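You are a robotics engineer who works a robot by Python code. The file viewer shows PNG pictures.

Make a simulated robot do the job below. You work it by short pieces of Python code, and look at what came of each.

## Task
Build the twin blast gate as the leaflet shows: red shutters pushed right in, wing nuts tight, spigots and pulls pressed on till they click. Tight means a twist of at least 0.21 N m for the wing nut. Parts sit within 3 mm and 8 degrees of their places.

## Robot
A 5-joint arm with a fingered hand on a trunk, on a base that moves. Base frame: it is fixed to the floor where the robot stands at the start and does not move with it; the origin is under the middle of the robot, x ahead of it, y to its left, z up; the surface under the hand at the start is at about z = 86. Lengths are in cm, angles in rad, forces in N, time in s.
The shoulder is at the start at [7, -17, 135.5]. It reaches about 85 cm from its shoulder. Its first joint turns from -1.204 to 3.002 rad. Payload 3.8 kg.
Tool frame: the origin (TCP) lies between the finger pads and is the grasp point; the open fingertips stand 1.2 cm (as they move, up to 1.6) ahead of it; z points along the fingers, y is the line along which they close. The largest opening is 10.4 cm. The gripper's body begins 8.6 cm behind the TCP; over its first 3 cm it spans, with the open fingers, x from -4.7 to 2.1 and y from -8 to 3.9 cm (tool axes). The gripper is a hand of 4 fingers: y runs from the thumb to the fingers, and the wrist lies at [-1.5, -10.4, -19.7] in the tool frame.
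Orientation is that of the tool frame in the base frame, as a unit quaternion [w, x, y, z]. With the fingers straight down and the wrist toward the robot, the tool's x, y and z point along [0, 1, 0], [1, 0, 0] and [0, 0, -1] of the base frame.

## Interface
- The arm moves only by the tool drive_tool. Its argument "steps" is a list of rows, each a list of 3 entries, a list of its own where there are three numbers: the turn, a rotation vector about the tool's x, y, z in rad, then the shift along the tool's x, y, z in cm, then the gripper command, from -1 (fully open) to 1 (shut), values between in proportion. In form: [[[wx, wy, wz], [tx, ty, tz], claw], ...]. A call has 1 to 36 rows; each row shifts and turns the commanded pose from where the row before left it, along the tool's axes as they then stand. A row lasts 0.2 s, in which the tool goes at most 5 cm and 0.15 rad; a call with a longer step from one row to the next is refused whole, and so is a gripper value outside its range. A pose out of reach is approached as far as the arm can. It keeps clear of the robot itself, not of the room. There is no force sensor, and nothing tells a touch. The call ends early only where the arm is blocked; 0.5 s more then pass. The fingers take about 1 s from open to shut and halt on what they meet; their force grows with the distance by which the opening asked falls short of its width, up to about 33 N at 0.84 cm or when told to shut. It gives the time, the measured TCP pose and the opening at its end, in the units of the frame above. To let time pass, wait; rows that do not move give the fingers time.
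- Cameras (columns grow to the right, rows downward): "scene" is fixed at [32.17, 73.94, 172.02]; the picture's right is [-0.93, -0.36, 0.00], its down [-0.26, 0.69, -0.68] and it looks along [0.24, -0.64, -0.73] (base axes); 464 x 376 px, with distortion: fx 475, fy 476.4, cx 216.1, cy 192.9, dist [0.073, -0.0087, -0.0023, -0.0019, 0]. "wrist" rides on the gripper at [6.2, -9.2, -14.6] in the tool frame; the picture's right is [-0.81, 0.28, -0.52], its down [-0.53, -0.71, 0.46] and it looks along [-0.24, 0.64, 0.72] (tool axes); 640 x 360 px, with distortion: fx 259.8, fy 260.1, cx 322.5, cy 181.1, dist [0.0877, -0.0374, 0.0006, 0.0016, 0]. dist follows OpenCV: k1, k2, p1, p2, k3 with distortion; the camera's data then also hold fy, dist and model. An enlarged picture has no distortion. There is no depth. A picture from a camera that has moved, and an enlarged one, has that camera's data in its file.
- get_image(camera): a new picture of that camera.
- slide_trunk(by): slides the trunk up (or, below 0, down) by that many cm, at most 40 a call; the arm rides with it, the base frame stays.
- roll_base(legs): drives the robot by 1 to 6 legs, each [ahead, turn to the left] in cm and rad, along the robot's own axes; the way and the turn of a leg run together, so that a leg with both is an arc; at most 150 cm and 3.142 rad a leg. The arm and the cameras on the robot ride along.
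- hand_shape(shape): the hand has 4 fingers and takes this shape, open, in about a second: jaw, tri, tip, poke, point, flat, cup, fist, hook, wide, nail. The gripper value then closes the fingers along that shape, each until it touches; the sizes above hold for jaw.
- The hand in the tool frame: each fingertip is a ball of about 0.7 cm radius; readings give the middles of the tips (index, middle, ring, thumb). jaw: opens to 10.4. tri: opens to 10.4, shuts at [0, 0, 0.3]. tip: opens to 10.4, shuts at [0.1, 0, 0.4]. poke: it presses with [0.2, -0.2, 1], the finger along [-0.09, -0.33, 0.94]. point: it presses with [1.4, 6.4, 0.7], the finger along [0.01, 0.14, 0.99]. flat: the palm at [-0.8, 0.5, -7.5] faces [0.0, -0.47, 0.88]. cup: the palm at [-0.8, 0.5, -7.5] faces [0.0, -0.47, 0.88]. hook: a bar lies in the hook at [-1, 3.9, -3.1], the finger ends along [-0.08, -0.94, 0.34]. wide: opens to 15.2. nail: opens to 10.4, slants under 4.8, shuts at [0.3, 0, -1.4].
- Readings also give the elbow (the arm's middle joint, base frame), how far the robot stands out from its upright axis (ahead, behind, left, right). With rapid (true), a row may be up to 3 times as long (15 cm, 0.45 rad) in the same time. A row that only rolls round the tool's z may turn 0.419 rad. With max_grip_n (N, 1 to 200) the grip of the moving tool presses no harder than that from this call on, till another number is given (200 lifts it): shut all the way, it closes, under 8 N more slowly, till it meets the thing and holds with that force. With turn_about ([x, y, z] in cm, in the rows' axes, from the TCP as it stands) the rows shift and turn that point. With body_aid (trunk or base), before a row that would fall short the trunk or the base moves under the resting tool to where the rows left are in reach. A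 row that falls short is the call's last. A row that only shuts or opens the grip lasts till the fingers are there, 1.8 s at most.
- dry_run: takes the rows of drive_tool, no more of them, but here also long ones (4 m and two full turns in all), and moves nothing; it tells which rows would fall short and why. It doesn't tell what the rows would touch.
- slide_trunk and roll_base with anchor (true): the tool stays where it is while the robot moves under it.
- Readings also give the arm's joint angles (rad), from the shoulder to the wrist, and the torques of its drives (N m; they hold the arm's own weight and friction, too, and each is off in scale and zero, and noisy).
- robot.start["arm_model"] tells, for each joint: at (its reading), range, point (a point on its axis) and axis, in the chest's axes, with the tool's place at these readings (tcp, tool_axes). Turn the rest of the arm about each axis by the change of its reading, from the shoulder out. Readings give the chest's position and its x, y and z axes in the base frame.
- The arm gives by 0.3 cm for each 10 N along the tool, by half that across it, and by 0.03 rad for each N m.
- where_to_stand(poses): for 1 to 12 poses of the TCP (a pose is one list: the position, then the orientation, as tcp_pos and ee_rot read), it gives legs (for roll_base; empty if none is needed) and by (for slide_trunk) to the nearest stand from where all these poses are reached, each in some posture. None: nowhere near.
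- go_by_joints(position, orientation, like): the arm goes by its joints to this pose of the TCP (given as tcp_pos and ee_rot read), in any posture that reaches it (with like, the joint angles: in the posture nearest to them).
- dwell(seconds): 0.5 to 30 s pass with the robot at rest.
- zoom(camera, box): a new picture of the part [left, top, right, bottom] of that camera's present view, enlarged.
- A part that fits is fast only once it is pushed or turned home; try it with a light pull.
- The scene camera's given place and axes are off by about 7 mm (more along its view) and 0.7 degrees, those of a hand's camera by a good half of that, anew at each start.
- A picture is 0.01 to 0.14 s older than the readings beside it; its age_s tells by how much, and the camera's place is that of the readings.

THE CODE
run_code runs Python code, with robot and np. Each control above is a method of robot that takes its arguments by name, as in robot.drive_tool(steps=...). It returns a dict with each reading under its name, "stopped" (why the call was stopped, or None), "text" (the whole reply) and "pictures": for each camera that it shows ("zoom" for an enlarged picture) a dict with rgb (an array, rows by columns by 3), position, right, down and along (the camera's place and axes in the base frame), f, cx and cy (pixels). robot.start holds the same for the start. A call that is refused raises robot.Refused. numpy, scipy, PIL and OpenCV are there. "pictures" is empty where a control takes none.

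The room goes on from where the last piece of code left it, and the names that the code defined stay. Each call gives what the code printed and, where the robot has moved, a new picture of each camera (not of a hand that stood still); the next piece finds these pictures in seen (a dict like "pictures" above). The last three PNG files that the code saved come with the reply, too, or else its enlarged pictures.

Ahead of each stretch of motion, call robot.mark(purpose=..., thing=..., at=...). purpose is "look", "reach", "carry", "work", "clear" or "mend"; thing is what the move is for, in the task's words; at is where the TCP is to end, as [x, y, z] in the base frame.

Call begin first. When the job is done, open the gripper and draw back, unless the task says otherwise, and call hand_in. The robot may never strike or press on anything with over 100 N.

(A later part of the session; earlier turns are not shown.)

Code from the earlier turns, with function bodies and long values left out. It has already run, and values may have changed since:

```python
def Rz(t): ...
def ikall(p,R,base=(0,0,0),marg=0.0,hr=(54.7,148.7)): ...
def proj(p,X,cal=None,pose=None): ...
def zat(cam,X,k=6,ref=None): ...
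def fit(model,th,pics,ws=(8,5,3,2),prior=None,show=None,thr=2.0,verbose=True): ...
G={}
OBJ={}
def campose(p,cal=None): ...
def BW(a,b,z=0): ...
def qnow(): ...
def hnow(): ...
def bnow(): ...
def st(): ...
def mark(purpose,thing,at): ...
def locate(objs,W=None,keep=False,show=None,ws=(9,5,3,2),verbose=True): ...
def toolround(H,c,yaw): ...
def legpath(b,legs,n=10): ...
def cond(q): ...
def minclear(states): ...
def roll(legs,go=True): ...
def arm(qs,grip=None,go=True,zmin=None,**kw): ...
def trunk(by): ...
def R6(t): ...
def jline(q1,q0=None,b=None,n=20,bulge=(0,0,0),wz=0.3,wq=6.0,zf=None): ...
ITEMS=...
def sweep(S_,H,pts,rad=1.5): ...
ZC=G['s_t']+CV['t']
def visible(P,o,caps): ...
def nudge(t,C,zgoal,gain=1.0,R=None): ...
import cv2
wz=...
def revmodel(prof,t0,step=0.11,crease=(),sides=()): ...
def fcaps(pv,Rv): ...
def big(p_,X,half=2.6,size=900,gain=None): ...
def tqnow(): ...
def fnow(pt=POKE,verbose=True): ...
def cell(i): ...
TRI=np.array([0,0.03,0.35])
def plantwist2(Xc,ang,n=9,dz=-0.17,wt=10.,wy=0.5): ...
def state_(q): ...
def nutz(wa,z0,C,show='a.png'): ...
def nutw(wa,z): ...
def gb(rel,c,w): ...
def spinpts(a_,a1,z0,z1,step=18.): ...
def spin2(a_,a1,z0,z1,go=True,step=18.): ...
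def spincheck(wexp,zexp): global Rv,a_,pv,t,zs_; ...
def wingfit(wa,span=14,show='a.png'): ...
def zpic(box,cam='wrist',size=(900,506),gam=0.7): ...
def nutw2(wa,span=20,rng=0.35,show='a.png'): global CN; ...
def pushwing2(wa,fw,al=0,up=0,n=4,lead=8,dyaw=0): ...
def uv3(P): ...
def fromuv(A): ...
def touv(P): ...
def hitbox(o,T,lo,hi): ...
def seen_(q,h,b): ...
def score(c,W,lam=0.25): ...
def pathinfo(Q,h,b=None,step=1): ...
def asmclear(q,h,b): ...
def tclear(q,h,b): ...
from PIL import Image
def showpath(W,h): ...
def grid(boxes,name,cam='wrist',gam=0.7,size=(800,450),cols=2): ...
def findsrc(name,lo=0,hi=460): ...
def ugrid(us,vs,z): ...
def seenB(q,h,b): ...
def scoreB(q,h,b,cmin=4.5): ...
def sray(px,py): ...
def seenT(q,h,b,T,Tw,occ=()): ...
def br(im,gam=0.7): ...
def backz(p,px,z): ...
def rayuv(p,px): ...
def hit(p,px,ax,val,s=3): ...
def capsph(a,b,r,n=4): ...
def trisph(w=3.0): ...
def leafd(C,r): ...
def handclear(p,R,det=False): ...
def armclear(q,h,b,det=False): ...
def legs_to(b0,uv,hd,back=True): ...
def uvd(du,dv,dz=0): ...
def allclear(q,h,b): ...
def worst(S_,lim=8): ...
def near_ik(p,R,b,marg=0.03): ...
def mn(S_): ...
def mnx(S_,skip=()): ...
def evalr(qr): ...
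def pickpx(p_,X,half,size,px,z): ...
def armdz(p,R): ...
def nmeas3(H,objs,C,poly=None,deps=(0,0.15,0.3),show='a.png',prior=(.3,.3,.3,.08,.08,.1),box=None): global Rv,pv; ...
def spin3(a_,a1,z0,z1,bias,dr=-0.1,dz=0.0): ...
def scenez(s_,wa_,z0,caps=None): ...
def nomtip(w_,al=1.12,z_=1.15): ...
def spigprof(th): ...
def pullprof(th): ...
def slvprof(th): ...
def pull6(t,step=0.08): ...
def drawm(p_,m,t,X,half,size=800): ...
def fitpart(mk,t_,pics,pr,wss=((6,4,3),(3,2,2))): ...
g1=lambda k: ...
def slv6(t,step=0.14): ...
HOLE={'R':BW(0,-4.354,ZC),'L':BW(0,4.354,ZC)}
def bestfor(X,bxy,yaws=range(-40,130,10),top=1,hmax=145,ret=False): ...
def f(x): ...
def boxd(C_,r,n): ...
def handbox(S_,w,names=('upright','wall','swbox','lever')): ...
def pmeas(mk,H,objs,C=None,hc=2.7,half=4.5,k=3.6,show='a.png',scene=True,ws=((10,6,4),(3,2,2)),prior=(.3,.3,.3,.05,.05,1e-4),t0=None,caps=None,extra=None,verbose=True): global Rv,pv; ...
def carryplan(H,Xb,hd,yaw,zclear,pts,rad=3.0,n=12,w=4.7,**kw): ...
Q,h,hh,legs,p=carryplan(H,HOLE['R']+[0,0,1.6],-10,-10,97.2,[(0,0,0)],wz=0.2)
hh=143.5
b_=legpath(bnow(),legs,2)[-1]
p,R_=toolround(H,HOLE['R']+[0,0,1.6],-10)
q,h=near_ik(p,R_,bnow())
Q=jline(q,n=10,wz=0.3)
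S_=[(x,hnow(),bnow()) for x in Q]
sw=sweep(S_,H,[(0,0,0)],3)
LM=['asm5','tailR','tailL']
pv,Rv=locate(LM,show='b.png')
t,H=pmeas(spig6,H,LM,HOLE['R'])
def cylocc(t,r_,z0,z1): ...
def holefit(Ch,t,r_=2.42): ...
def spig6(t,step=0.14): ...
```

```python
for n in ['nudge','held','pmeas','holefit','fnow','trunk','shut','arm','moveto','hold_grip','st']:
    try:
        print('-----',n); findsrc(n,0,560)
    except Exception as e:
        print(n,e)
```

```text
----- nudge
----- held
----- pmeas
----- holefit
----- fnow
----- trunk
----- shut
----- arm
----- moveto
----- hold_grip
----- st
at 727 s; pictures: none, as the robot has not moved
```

```python
for n in ['nudge','held','pmeas','holefit','fnow','trunk','shut','arm','moveto','hold_grip','st']:
    try:
        r=findsrc(n,0,560)
        print('-----',n); print(r)
    except Exception as e:
        print(n,e)
```

```text
----- nudge
(238, 'def nudge(t,C,zgoal,gain=1.0,R=None):\n    d=C+[0,0,zgoal]-t[:3];d[:2]*=gain\n    if R is None: dz=moveto(pv,Rv,pv+d,Rv)\n    else: dz=moveto(pv,Rv,t[:3]+d-R@Rv.T@(t[:3]-pv),R)\n    trunk(dz);st()')
----- held
(44, 'def held(pv,Rv,c,Rm): return Rv.T@(np.array(c)-pv),Rv.T@Rm')
----- pmeas
(543, "def pmeas(mk,H,objs,C=None,hc=2.7,half=4.5,k=3.6,show='a.png',scene=True,ws=((10,6,4),(3,2,2)),prior=(.3,.3,.3,.05,.05,1e-4),t0=None,caps=None,extra=None,verbose=True):\n    global pv,Rv\n    if objs: pv,Rv=locate(objs,verbose=False);W=locate.W\n    else: W=wpic();pv,Rv=vpose(W)\n    t=th6(pv+Rv@H[0],Rv@H[1]) if t0 is None else np.array(t0,float);X=t[:3]+[0,0,hc]\n    pics=[wz(W,X,k)]+([zat('scene',X,6)] if scene else []);cp=(caps or fcaps)(pv,Rv)\n    for w_ in ws: m=masked(mk(t),t,cp,extra);t=fit(m,t,pics,ws=w_,prior=list(prior),verbose=(w_==ws[-1]) and verbose)\n    if show:\n        ims=[]\n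        for p_,(E,nn,ok) in zip(pics,fit.obs):\n            im,M=big(p_,X,half,800);P,_=m(t,campose(p_)[0],0)\n            for u_,v_ in proj(p_,P[ok])@M[:,:2].T+M[:,2]: cv2.circle(im,(int(u_),int(v_)),2,(0,255,0),-1)\n            ims.append(im)\n        Image.fromarray(np.hstack(ims)).save(show)\n    A=Rz(G['ba']).T;Hn=held(pv,Rv,t[:3],R6(t));measure.pics=pics\n    if verbose: print('tilt',np.degrees(A[:2,:2]@t[3:5]).round(1),'' if C is None else 'off %s'%(A@(t[:3]-C)).round(3),'H',Hn[0].round(3),'n',[int(o[2].sum()) for o in fit.obs]);tipsin(t)\n    return t,Hn")
----- holefit
(546, "def holefit(Ch,t,r_=2.42):\n    out=[];ims=[]\n    for p_ in (wz(locate.W,Ch,3.6),zat('scene',Ch,6)):\n        o=campose(p_)[0];a=np.linspace(0,2*np.pi,120,endpoint=False);P0=np.c_[r_*np.cos(a),r_*np.sin(a),0*a];T=np.c_[-np.sin(a),np.cos(a),0*a]\n        k=cylocc(t,2.5,-0.1,5.6)(P0+Ch,o)&cylocc(t,3.0,0.9,1.6)(P0+Ch,o)&visible(P0+Ch,o,fcaps(pv,Rv)+[(BW(-5.4,0,ZC+1.15),BW(5.4,0,ZC+1.15),1.1)]*0)\n        Vv=o-(P0+Ch);bb=((P0+Ch+Vv*(1.95/Vv[:,2:]))-BW(0,0,0))@Rz(G['ba']);b0_=(P0+Ch-BW(0,0,0))@Rz(G['ba'])\n        k&=~((np.minimum(bb[:,1],b0_[:,1])<0.85)&(np.maximum(bb[:,1],b0_[:,1])>-0.85))\n        th=fit(lambda th,o,i:(P0[k]+Ch+[th[0],th[1],0],T[k]),[0,0],[p_],ws=(5,3,2),prior=[.1,.1],verbose=False);out.append((Rz(G['ba']).T@np.r_[th,0])[:2].round(3).tolist()+[int(k.sum())])\n        im,M=big(p_,Ch,3.6,700)\n        for u_,v_ in proj(p_,P0[k]+Ch+np.r_[th,0])@M[:,:2].T+M[:,2]: cv2.circle(im,(int(u_),int(v_)),2,(0,255,0),-1)\n        ims.append(im)\n    Image.fromarray(np.hstack(ims)).save('b.png');print('hole off (wrist, scene)',out)")
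----- fnow
(337, 'def fnow(pt=POKE,verbose=True): return force(tqnow()-gravtq(),pt,sig=(0.55,0.6,0.31,0.11,0.06),verbose=verbose)')
----- trunk
(72, "def trunk(by):\n    m,who=minclear([(qnow(),hnow()+by*t,bnow()) for t in np.linspace(0.2,1,6)]);m0=minclear([(qnow(),hnow(),bnow())])[0]\n    assert m>=min(MINC[0],m0-0.3),('trunk clearance',m,who)\n    return upd(robot.slide_trunk(by=float(by)))")
----- shut
(81, 'def shut(f,n=7):\n    GRIP[0]=1.0;return upd(robot.drive_tool(steps=[[[0,0,0],[0,0,0],1.0]]*n,max_grip_n=f))')
----- arm
(72, "def arm(qs,grip=None,go=True,zmin=None,**kw):\n    if go:\n        Q=qpath(np.vstack([qnow(),np.atleast_2d(qs)]),1.5,0.06);m,who=minclear([(q,hnow(),bnow()) for q in Q])\n        m0=minclear([(qnow(),hnow(),bnow())])[0]\n        assert m>=min(MINC[0],m0-0.3),('arm clearance',m,who)\n        zs=[fk(q,hnow(),bnow())[0][2] for q in Q]\n        assert min(zs)>=(min(zs[0],zs[-1])-1.0 if zmin is None else zmin),('arm dips',min(zs),zs[0],zs[-1])\n    return _arm(qs,grip,go,**kw)")
----- moveto
(73, 'def moveto(pv,Rv,p,R,grip=None,nmin=3,**kw):\n    """bring x, y and orientation from the seen pose to (p,R) by the arm; returns the z still to go"""\n    q,ep,er=dqfor(np.r_[(p-pv)[:2],0],rotvec(R@Rv.T),wr=(30,30,30),wp=(1,1,0.003))\n    arm(q,grip=grip,nmin=nmin,**kw);return p[2]-(pv[2]-ep[2])')
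----- hold_grip
(142, 'def hold_grip(w,n=6,**kw):\n    GRIP[0]=gcmd(w);return upd(robot.drive_tool(steps=[[[0,0,0],[0,0,0],gcmd(w)]]*n,**kw))')
----- st
(22, "def st():\n    p,R=fk(qnow(),hnow(),bnow())\n    print('t',LAST['time_s'],'tcp',pnow(),'ypr',ypr(Rnow()),'w',LAST['grip_width'],'q',qnow(),'h',hnow(),'base',np.r_[bnow()[:2],np.degrees(bnow()[2])],'moderr',pnow()-p,rotvec(Rnow()@R.T),'tq',np.array(LAST['joint torques'])[JI])")
at 727 s; pictures: none, as the robot has not moved
```

```python
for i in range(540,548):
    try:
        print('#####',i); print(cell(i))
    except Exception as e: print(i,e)
for n in ['carryplan','bestfor','sweep','handbox','legs_to','roll','dqfor','armdz','locate','near_ik','toolround','aimtips']:
    try:
        r=findsrc(n,0,560)
        print('-----',n); print(r[1] if r else r)
    except Exception as e:
        print(n,e)
```

```text
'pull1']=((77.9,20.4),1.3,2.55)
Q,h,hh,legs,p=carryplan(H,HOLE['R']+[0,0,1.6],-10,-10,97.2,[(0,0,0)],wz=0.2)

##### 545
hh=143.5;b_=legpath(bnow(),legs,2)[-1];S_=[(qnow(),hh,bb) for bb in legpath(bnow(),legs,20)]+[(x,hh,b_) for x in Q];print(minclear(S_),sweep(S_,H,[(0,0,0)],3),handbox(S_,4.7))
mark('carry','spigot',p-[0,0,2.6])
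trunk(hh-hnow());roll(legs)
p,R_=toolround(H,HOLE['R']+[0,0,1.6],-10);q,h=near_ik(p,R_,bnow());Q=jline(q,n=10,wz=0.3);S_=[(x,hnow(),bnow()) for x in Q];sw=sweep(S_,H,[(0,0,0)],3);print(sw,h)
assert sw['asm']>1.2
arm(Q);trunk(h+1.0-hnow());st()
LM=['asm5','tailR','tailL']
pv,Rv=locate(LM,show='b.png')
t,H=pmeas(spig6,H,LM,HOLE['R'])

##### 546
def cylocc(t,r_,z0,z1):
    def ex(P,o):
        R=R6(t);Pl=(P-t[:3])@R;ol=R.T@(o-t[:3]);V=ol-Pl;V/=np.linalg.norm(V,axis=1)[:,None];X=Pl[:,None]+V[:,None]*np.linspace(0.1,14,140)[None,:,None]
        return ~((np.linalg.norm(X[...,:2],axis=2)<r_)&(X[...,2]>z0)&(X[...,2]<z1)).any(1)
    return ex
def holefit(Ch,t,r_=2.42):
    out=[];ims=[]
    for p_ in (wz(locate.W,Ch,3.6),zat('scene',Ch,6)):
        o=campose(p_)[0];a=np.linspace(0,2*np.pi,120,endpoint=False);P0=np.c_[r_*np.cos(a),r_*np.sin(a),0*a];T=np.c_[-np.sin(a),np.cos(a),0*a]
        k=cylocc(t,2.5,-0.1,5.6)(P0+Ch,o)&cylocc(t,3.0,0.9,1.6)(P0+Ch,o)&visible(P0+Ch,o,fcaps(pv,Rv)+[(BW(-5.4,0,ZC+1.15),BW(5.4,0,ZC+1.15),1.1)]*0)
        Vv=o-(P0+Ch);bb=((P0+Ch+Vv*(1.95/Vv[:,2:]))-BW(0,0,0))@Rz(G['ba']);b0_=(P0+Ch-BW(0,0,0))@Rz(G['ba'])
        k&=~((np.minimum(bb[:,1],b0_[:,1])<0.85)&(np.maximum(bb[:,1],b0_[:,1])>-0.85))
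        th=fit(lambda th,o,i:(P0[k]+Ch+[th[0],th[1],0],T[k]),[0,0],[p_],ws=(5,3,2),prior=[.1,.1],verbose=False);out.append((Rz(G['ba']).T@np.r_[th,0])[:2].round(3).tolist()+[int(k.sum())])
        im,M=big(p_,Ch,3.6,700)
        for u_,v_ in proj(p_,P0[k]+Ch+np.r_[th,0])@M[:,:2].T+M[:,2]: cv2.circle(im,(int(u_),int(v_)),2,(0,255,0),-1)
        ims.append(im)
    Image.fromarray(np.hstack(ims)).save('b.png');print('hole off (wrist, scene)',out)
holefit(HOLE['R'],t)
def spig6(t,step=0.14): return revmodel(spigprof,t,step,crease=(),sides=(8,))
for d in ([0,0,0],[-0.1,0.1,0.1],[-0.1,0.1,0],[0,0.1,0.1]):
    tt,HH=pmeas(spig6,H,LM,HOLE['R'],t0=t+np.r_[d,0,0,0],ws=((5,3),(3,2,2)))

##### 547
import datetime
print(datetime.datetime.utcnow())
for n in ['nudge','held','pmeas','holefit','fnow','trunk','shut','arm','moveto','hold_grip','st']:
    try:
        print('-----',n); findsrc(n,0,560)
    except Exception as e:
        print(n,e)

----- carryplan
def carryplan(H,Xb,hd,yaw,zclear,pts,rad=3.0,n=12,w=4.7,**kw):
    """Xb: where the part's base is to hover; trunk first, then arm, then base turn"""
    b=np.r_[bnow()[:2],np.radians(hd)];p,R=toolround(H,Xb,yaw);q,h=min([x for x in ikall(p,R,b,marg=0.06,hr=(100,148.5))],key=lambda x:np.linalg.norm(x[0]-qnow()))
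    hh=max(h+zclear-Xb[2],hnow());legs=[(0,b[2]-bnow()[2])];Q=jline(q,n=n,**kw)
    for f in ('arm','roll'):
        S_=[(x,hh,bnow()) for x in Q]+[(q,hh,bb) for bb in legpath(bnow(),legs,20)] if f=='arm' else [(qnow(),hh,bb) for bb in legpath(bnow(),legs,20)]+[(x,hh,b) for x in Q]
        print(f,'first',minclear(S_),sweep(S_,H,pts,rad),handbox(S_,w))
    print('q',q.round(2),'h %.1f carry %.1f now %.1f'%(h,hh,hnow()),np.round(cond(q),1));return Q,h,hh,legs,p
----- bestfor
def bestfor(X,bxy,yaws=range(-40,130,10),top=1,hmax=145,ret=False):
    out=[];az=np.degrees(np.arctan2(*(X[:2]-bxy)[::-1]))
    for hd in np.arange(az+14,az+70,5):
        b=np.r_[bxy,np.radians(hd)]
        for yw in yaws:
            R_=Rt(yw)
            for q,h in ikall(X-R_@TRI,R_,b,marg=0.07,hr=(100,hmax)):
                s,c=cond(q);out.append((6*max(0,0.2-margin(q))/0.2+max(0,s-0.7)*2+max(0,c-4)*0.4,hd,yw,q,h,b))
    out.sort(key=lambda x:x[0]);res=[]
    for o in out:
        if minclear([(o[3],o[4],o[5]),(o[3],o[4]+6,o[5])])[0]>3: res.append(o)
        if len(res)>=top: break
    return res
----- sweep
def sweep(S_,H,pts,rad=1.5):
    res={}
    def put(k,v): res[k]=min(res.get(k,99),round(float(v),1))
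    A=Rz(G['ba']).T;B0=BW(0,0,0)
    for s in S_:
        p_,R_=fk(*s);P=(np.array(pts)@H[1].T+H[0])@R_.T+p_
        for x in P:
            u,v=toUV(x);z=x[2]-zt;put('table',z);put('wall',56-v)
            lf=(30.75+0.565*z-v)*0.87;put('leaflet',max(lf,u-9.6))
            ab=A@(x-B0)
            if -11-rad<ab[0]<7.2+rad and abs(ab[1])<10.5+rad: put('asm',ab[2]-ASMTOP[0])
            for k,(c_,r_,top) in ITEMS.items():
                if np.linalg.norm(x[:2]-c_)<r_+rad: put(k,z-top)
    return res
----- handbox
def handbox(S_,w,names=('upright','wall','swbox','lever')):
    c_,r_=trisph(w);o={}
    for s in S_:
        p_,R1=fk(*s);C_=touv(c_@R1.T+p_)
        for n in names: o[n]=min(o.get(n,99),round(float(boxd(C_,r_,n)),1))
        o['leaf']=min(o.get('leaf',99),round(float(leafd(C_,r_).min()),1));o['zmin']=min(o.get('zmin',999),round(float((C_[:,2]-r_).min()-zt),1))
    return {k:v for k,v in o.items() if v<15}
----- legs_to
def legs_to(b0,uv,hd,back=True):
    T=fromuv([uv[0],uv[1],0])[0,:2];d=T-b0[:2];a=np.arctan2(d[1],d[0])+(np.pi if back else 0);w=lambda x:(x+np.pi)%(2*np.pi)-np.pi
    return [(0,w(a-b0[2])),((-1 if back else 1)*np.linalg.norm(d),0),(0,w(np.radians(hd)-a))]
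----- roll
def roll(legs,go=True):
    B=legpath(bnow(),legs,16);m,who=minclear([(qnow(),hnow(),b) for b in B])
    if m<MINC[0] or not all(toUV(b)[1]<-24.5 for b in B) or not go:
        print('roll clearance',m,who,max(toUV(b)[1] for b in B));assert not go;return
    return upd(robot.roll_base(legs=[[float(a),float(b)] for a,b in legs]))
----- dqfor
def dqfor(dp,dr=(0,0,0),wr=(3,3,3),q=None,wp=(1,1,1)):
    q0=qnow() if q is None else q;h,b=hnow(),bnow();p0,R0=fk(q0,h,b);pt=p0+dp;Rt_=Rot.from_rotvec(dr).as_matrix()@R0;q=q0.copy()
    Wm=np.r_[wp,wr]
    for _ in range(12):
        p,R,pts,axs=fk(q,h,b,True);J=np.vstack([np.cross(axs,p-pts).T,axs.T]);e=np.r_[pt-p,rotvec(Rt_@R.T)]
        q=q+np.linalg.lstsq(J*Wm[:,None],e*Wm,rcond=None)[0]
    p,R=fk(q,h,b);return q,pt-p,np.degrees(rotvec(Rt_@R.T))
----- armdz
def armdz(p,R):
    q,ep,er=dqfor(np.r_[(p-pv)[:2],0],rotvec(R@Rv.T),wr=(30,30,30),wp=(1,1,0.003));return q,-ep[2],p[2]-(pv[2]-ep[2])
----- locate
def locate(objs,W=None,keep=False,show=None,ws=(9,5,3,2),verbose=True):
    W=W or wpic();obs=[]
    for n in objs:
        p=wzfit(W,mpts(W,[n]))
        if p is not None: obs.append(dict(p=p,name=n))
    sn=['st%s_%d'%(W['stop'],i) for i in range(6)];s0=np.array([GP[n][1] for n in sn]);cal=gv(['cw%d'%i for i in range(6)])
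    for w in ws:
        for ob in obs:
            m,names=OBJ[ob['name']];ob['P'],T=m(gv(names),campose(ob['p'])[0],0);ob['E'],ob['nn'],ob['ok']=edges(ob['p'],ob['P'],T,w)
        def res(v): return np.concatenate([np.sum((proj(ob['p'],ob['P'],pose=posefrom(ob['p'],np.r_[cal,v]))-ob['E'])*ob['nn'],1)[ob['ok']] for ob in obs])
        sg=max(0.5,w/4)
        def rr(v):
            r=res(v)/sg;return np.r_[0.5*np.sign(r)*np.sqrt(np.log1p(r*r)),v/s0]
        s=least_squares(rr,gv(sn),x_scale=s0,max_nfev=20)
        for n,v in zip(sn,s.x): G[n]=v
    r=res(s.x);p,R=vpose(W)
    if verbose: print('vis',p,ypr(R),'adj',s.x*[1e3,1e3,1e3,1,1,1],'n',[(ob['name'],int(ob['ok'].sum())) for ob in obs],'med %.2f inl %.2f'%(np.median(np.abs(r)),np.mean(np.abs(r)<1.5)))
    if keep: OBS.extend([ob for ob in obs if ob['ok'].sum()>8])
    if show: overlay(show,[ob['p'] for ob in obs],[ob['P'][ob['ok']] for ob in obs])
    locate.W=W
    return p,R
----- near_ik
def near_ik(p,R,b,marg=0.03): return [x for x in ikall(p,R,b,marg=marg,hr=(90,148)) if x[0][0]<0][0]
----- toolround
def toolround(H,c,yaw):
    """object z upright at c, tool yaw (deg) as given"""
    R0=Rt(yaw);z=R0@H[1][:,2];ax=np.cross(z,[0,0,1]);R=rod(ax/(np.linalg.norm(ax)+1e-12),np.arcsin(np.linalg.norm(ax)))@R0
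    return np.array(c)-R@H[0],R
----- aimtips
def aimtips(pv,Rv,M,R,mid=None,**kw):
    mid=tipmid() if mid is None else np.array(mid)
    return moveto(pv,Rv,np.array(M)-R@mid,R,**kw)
at 727 s; pictures: none, as the robot has not moved
```

```python
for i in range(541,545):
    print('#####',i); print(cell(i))
t,H=pmeas(spig6,H,LM,HOLE['R'],t0=t,ws=((5,3),(3,2,2)))
st();fnow(TRI)
Image.fromarray(locate.W['rgb']).resize((1280,720)).save('c.png') if 'rgb' in locate.W else None
```

```text
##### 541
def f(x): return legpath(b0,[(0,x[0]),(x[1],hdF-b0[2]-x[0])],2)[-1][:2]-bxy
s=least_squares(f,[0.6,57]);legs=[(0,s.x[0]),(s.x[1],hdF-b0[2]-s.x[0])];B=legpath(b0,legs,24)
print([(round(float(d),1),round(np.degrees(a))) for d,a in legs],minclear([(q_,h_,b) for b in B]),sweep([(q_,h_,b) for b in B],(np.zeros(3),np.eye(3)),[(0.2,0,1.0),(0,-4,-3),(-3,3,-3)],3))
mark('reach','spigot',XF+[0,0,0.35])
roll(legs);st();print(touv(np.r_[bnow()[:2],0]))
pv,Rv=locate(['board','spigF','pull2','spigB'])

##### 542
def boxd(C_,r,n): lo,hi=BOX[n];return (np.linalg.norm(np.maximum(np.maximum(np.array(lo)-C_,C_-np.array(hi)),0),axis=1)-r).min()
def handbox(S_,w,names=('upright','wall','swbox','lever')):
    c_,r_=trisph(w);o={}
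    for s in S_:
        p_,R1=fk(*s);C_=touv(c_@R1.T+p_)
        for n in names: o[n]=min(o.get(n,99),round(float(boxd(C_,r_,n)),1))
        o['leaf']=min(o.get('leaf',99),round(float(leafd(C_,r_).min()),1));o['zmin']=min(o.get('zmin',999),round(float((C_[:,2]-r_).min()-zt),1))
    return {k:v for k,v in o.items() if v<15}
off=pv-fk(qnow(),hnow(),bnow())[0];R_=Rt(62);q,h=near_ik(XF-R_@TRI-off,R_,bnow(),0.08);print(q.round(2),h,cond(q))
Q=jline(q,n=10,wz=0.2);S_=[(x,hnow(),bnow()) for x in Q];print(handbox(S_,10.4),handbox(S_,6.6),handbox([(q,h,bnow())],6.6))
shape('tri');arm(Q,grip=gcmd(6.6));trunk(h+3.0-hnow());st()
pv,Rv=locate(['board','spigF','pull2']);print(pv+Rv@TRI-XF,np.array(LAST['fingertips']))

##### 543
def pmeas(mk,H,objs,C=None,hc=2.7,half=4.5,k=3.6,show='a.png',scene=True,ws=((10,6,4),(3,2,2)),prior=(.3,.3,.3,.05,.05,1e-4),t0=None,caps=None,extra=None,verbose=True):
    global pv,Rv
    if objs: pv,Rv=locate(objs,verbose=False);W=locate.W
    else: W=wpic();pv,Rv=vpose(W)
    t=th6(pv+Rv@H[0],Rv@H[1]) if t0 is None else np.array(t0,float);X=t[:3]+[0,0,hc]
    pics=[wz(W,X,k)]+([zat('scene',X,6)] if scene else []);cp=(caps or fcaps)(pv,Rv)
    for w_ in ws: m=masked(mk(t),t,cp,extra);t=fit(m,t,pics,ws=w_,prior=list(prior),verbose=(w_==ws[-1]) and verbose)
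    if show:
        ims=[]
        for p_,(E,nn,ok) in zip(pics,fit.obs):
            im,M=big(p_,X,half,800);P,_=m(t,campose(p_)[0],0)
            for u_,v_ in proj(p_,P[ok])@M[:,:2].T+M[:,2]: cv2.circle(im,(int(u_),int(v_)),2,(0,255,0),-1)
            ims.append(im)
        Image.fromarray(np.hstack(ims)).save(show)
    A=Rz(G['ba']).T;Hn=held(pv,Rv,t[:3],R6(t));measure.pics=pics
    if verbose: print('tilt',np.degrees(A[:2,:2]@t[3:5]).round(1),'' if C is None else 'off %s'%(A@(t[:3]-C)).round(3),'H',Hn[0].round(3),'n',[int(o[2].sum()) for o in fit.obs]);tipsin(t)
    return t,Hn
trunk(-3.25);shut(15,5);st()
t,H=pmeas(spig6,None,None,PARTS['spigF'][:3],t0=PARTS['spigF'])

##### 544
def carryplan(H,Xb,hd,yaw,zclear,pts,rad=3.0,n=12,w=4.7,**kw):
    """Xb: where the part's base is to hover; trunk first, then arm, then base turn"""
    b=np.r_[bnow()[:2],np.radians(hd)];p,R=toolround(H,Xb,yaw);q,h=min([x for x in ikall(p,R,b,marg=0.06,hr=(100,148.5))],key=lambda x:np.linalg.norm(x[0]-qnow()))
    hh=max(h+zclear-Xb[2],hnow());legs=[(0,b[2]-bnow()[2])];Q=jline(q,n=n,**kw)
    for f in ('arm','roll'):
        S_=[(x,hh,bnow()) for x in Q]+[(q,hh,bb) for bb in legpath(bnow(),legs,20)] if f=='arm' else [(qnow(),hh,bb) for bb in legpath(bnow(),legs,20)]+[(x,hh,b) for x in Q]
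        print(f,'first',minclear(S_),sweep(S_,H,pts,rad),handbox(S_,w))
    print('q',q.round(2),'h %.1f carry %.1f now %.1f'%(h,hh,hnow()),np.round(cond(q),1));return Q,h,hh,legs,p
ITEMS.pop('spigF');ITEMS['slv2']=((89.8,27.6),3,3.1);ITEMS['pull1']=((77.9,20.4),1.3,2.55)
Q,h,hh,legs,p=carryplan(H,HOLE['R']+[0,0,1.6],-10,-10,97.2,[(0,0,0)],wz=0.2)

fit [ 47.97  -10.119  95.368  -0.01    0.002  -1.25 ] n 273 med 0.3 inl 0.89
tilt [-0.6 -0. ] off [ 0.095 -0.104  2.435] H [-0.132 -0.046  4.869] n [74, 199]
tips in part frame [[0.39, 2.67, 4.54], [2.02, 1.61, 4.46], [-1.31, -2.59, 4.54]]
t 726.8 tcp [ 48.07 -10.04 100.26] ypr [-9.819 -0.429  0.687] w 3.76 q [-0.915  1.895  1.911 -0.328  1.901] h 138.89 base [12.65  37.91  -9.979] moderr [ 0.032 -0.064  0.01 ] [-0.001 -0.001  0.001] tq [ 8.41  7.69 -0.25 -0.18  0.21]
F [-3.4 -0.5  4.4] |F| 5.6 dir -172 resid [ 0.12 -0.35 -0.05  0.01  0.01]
at 727 s; pictures: a.png, c.png
```

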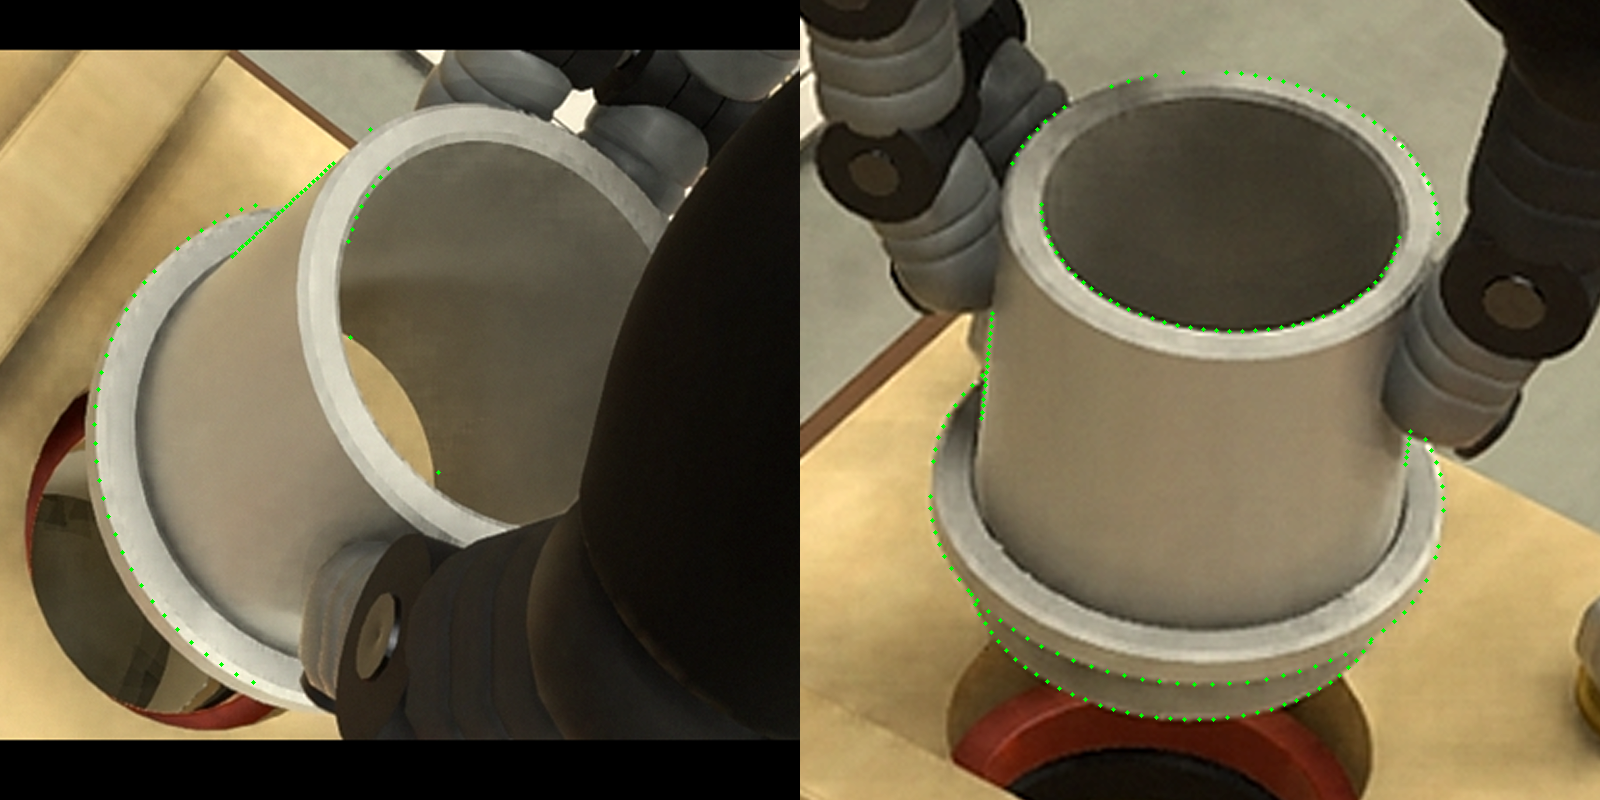

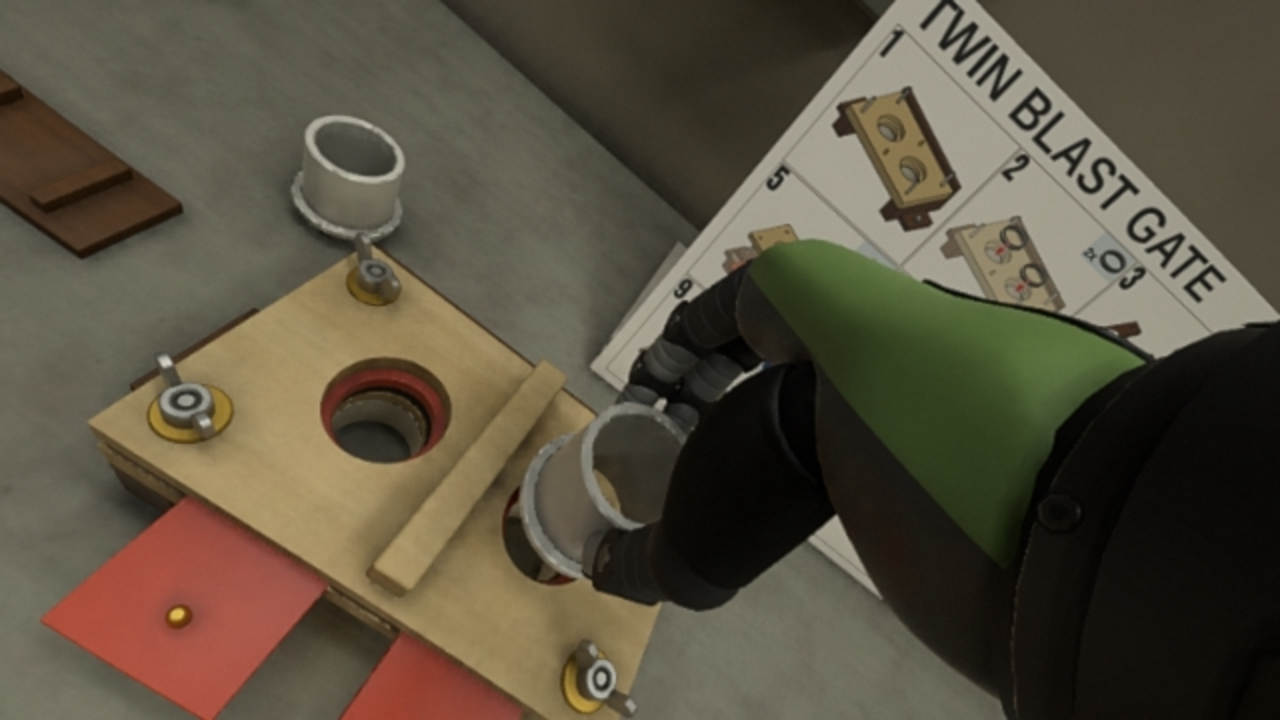

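```python
CR=HOLE['R']+Rz(G['ba'])@np.array([0,-0.09,0])
mark('carry','spigot',pv+(CR-[0,0,1.0]-t[:3]))
nudge(t,CR,0.3)
t,H=pmeas(spig6,H,LM,CR,ws=((5,3),(3,2,2)));fnow(TRI)
holefit(CR,t)
```

```text
t 728.7 tcp [ 47.86 -10.1   98.09] ypr [-9.819 -0.429  0.687] w 3.73 q [-0.915  1.888  1.915 -0.332  1.894] h 136.8 base [12.7   38.01  -9.979] moderr [-0.053 -0.301  0.039] [-0.001 -0.001  0.001] tq [ 8.68  7.75 -0.02 -0.21  0.2 ]
fit [47.817 -9.948 93.222  0.004  0.006 -1.251] n 256 med 0.27 inl 0.87
tilt [0.1 0.4] off [-0.104  0.101  0.29 ] H [-0.027 -0.223  4.693] n [70, 186]
tips in part frame [[0.49, 2.79, 4.36], [2.03, 1.98, 4.34], [-1.21, -2.47, 4.35]]
F [-6.3 -0.6  8.6] |F| 10.7 dir -174 resid [ 0.08 -0.34 -0.   -0.    0.01]
hole off (wrist, scene) [[0.0, 0.0, 0], [0.029, -0.032, 10]]
at 729 s; pictures: scene, wrist, a.png, b.png
```

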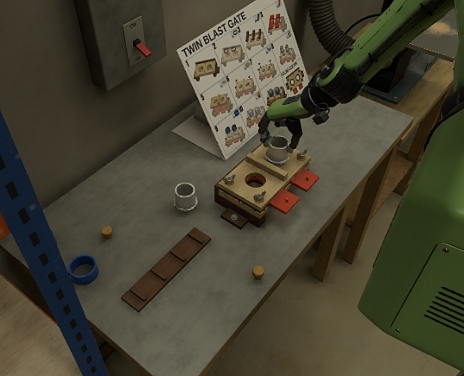

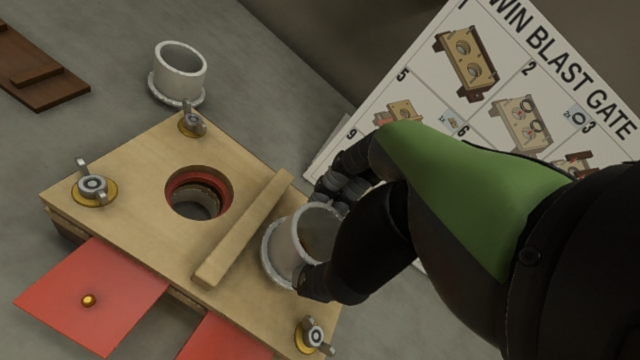

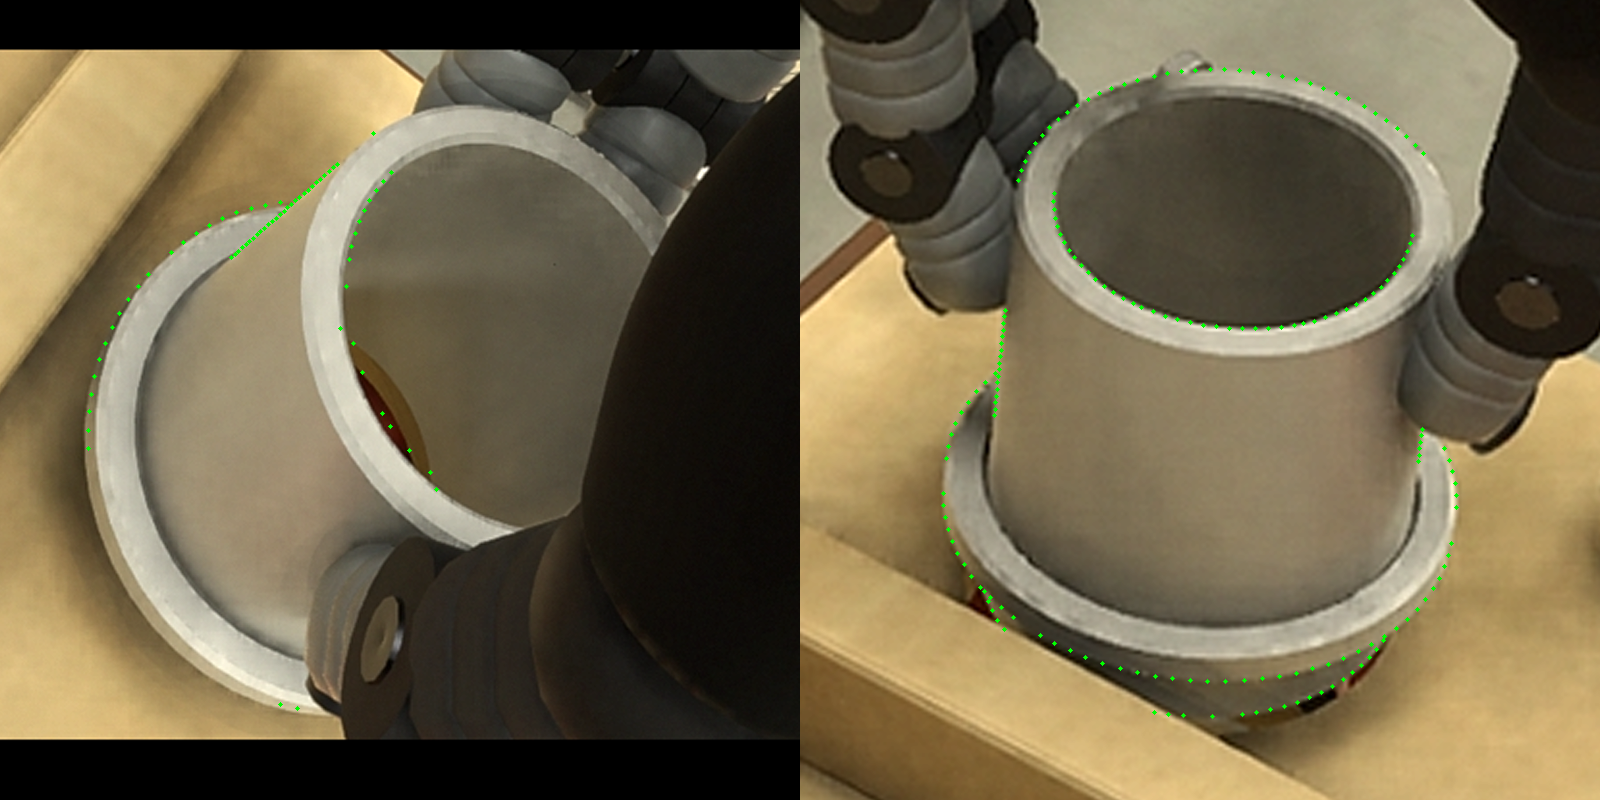

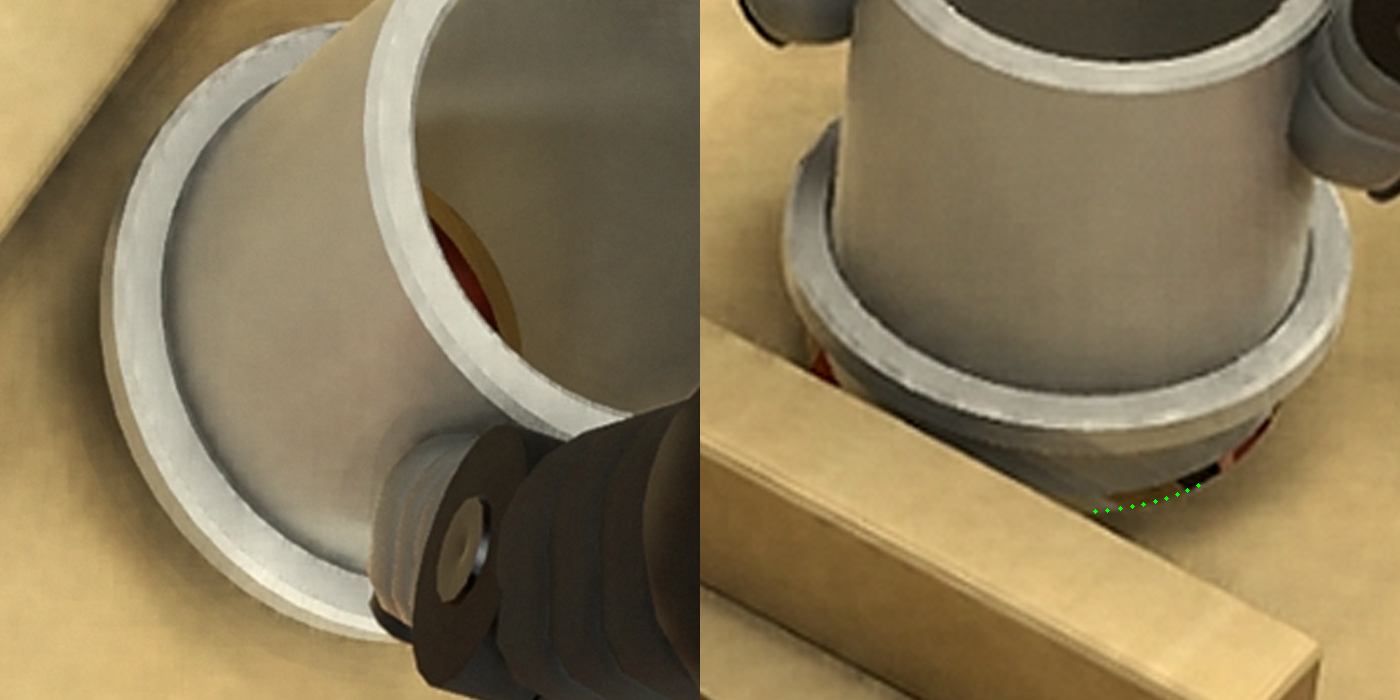

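```python
H0=(np.array([-0.132,-0.046,4.869]),H[1])
pv,Rv=locate(LM,show='b.png')
print(Rz(G['ba']).T@(pv+Rv@H0[0]-CR), Rz(G['ba']).T@(pv+Rv@H[0]-CR))
for d in ([0,0,0],[0,-0.2,-0.15]):
    tt,HH=pmeas(spig6,H,LM,CR,t0=t+np.r_[d,0,0,0],ws=((5,3),(3,2,2)))
print(findsrc('spigprof',0,560));print(spigprof)
```

```text
vis [ 47.993 -10.006  97.955] [-9.737 -0.234  0.787] adj [ 0.921  1.067  1.199 -0.009 -0.003 -0.093] n [('asm5', 164), ('tailR', 18), ('tailL', 69)] med 0.60 inl 0.86
[0.065 0.032 0.152] [-0.125  0.108  0.329]
fit [47.757 -9.904 93.229  0.01   0.014 -1.251] n 290 med 0.33 inl 0.85
tilt [0.3 0.9] off [-0.175  0.124  0.296] H [-0.007 -0.272  4.729] n [99, 191]
tips in part frame [[0.5, 2.8, 4.42], [2.04, 1.99, 4.4], [-1.2, -2.46, 4.37]]
fit [ 47.852 -10.096  93.073   0.008   0.005  -1.251] n 230 med 0.27 inl 0.84
tilt [0.4 0.4] off [-0.025 -0.029  0.14 ] H [-0.184 -0.15   4.885] n [44, 186]
tips in part frame [[0.31, 2.81, 4.55], [1.84, 2.0, 4.53], [-1.39, -2.45, 4.55]]
(527, 'def spigprof(th):\n    ro,ri,ht,rf,z0,z1,rb,c=th[6:14] if len(th)>6 else SPD\n    return [(ri+c,0),(rb-c,0),(rb,c),(rb,z0),(rf-c,z0),(rf,z0+c),(rf,z1-c),(rf-c,z1),(ro,z1),(ro,ht-c),(ro-c,ht),(ri+c,ht),(ri,ht-c),(ri,c)]')
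<function spigprof at 0x7f1f9a0b25c0>
at 729 s; pictures: b.png, a.png
```

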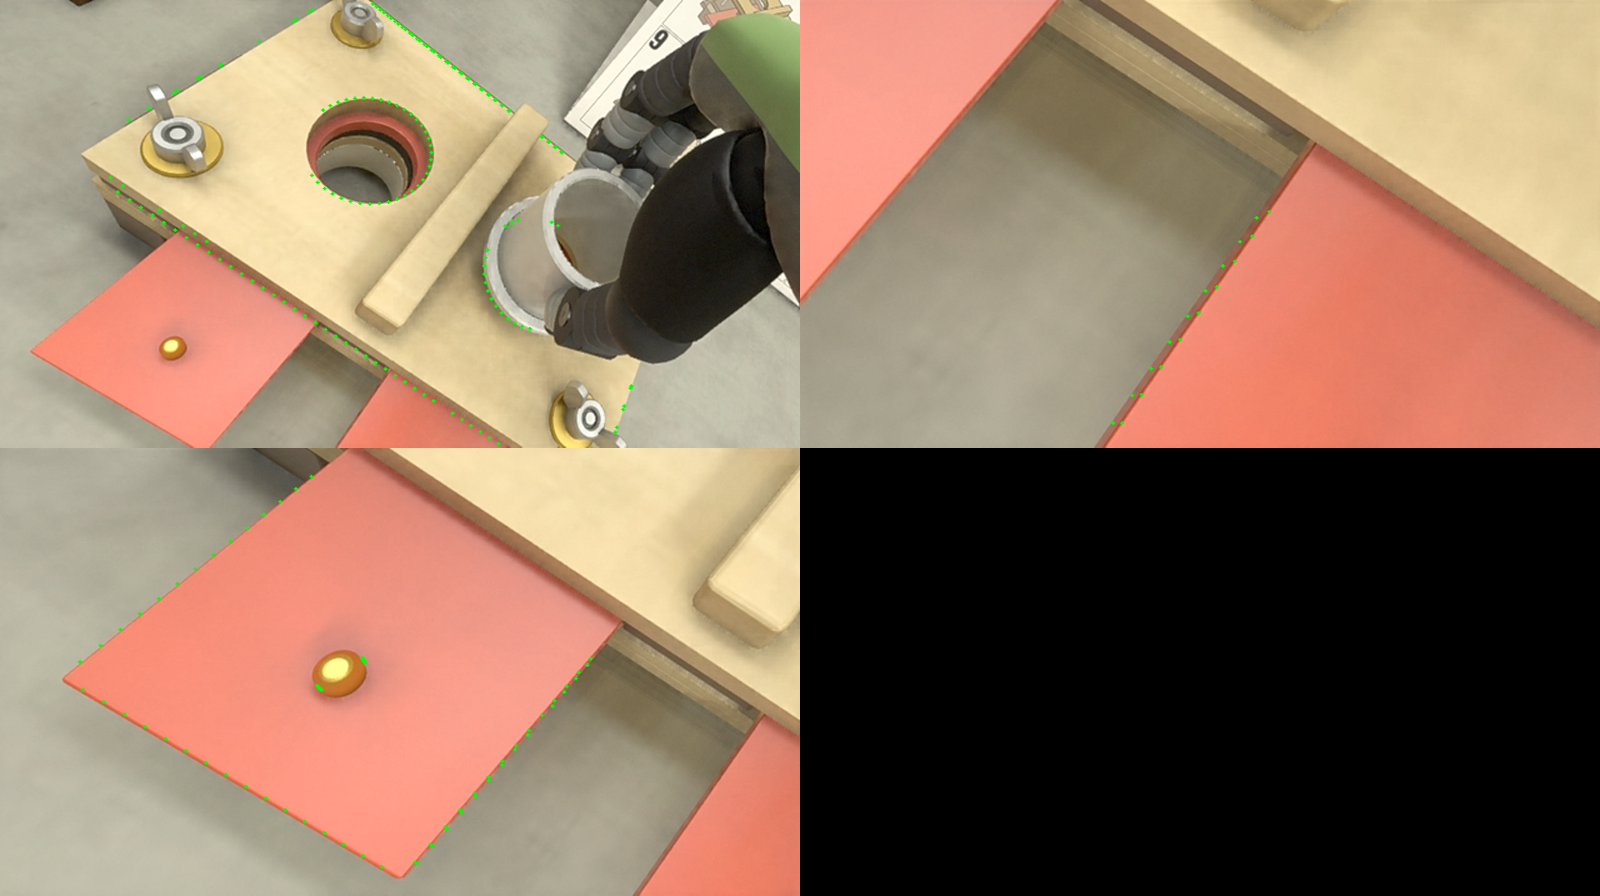

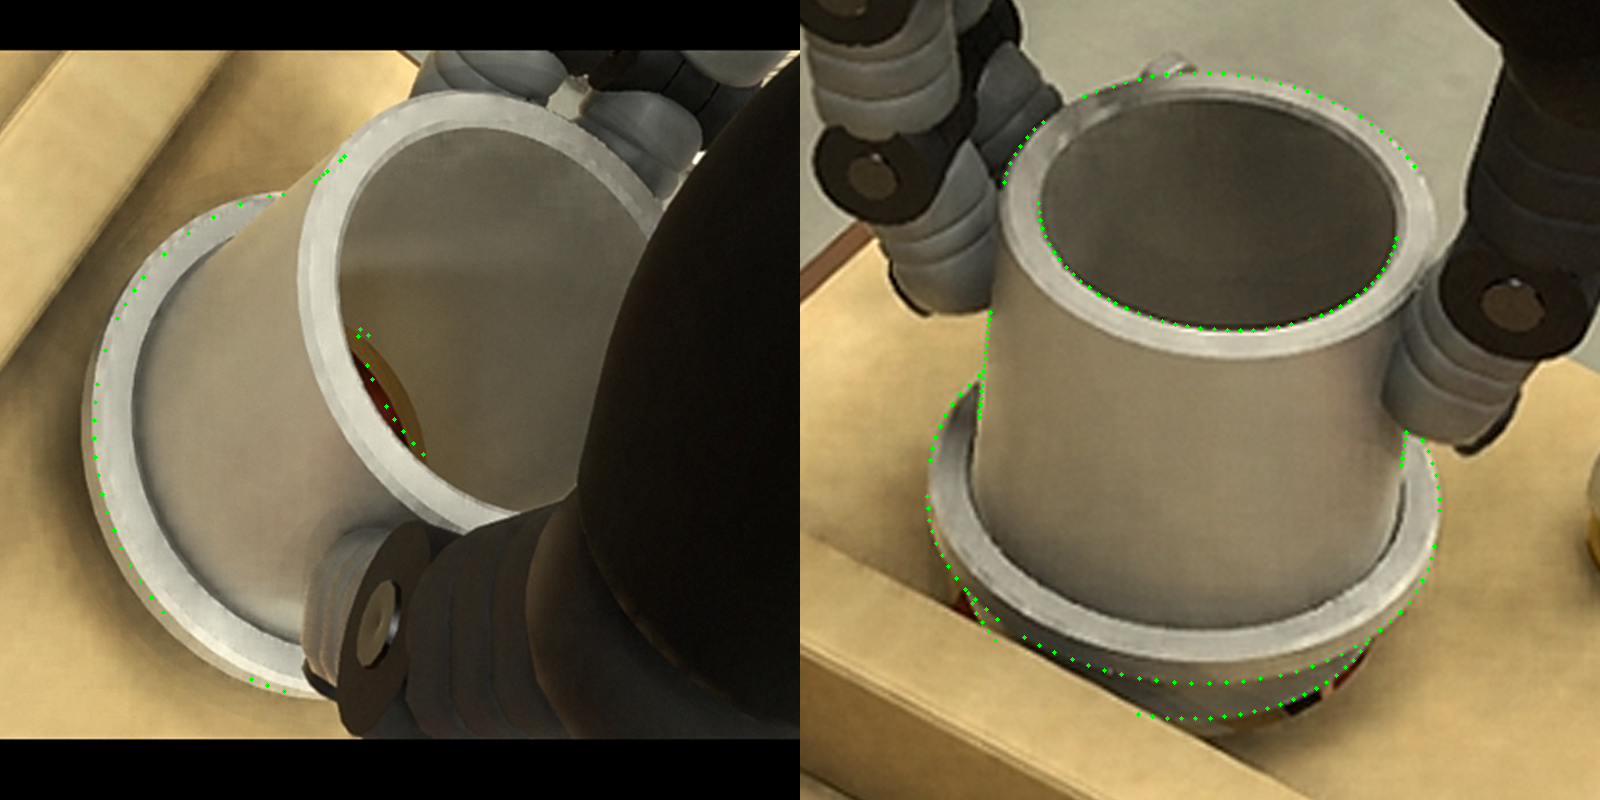

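```python
print(findsrc('asm5',0,560)); print(OBJ['asm5'][0], OBJ['asm5'][1])
F0=tqnow().copy()
trunk(-0.7);st();fnow(TRI)
t,H=pmeas(spig6,H,LM,CR,ws=((5,3),(3,2,2)))
```

```text
None
<function asm5model at 0x7f1f9a583380> ['bx', 'by', 'bz']
t 729.6 tcp [ 48.01 -10.06  97.49] ypr [-9.98  -0.442  0.527] w 3.64 q [-0.916  1.899  1.911 -0.33   1.902] h 136.04 base [12.47  37.93  -9.992] moderr [ 0.112 -0.07   0.062] [-0.    -0.002 -0.003] tq [4.84 7.31 0.8  0.51 0.3 ]
F [  6.2   2.5 -14.7] |F| 16.1 dir 22 resid [-0.06  0.15  0.03 -0.01 -0.  ]
fit [47.729 -9.969 92.824  0.02   0.041 -1.253] n 271 med 0.28 inl 0.83
tilt [0.4 2.6] off [-0.182  0.054 -0.108] H [ 0.026 -0.405  4.562] n [100, 171]
tips in part frame [[0.38, 2.71, 4.32], [1.98, 1.72, 4.31], [-1.11, -2.26, 4.22]]
at 730 s; pictures: scene, wrist, a.png
```

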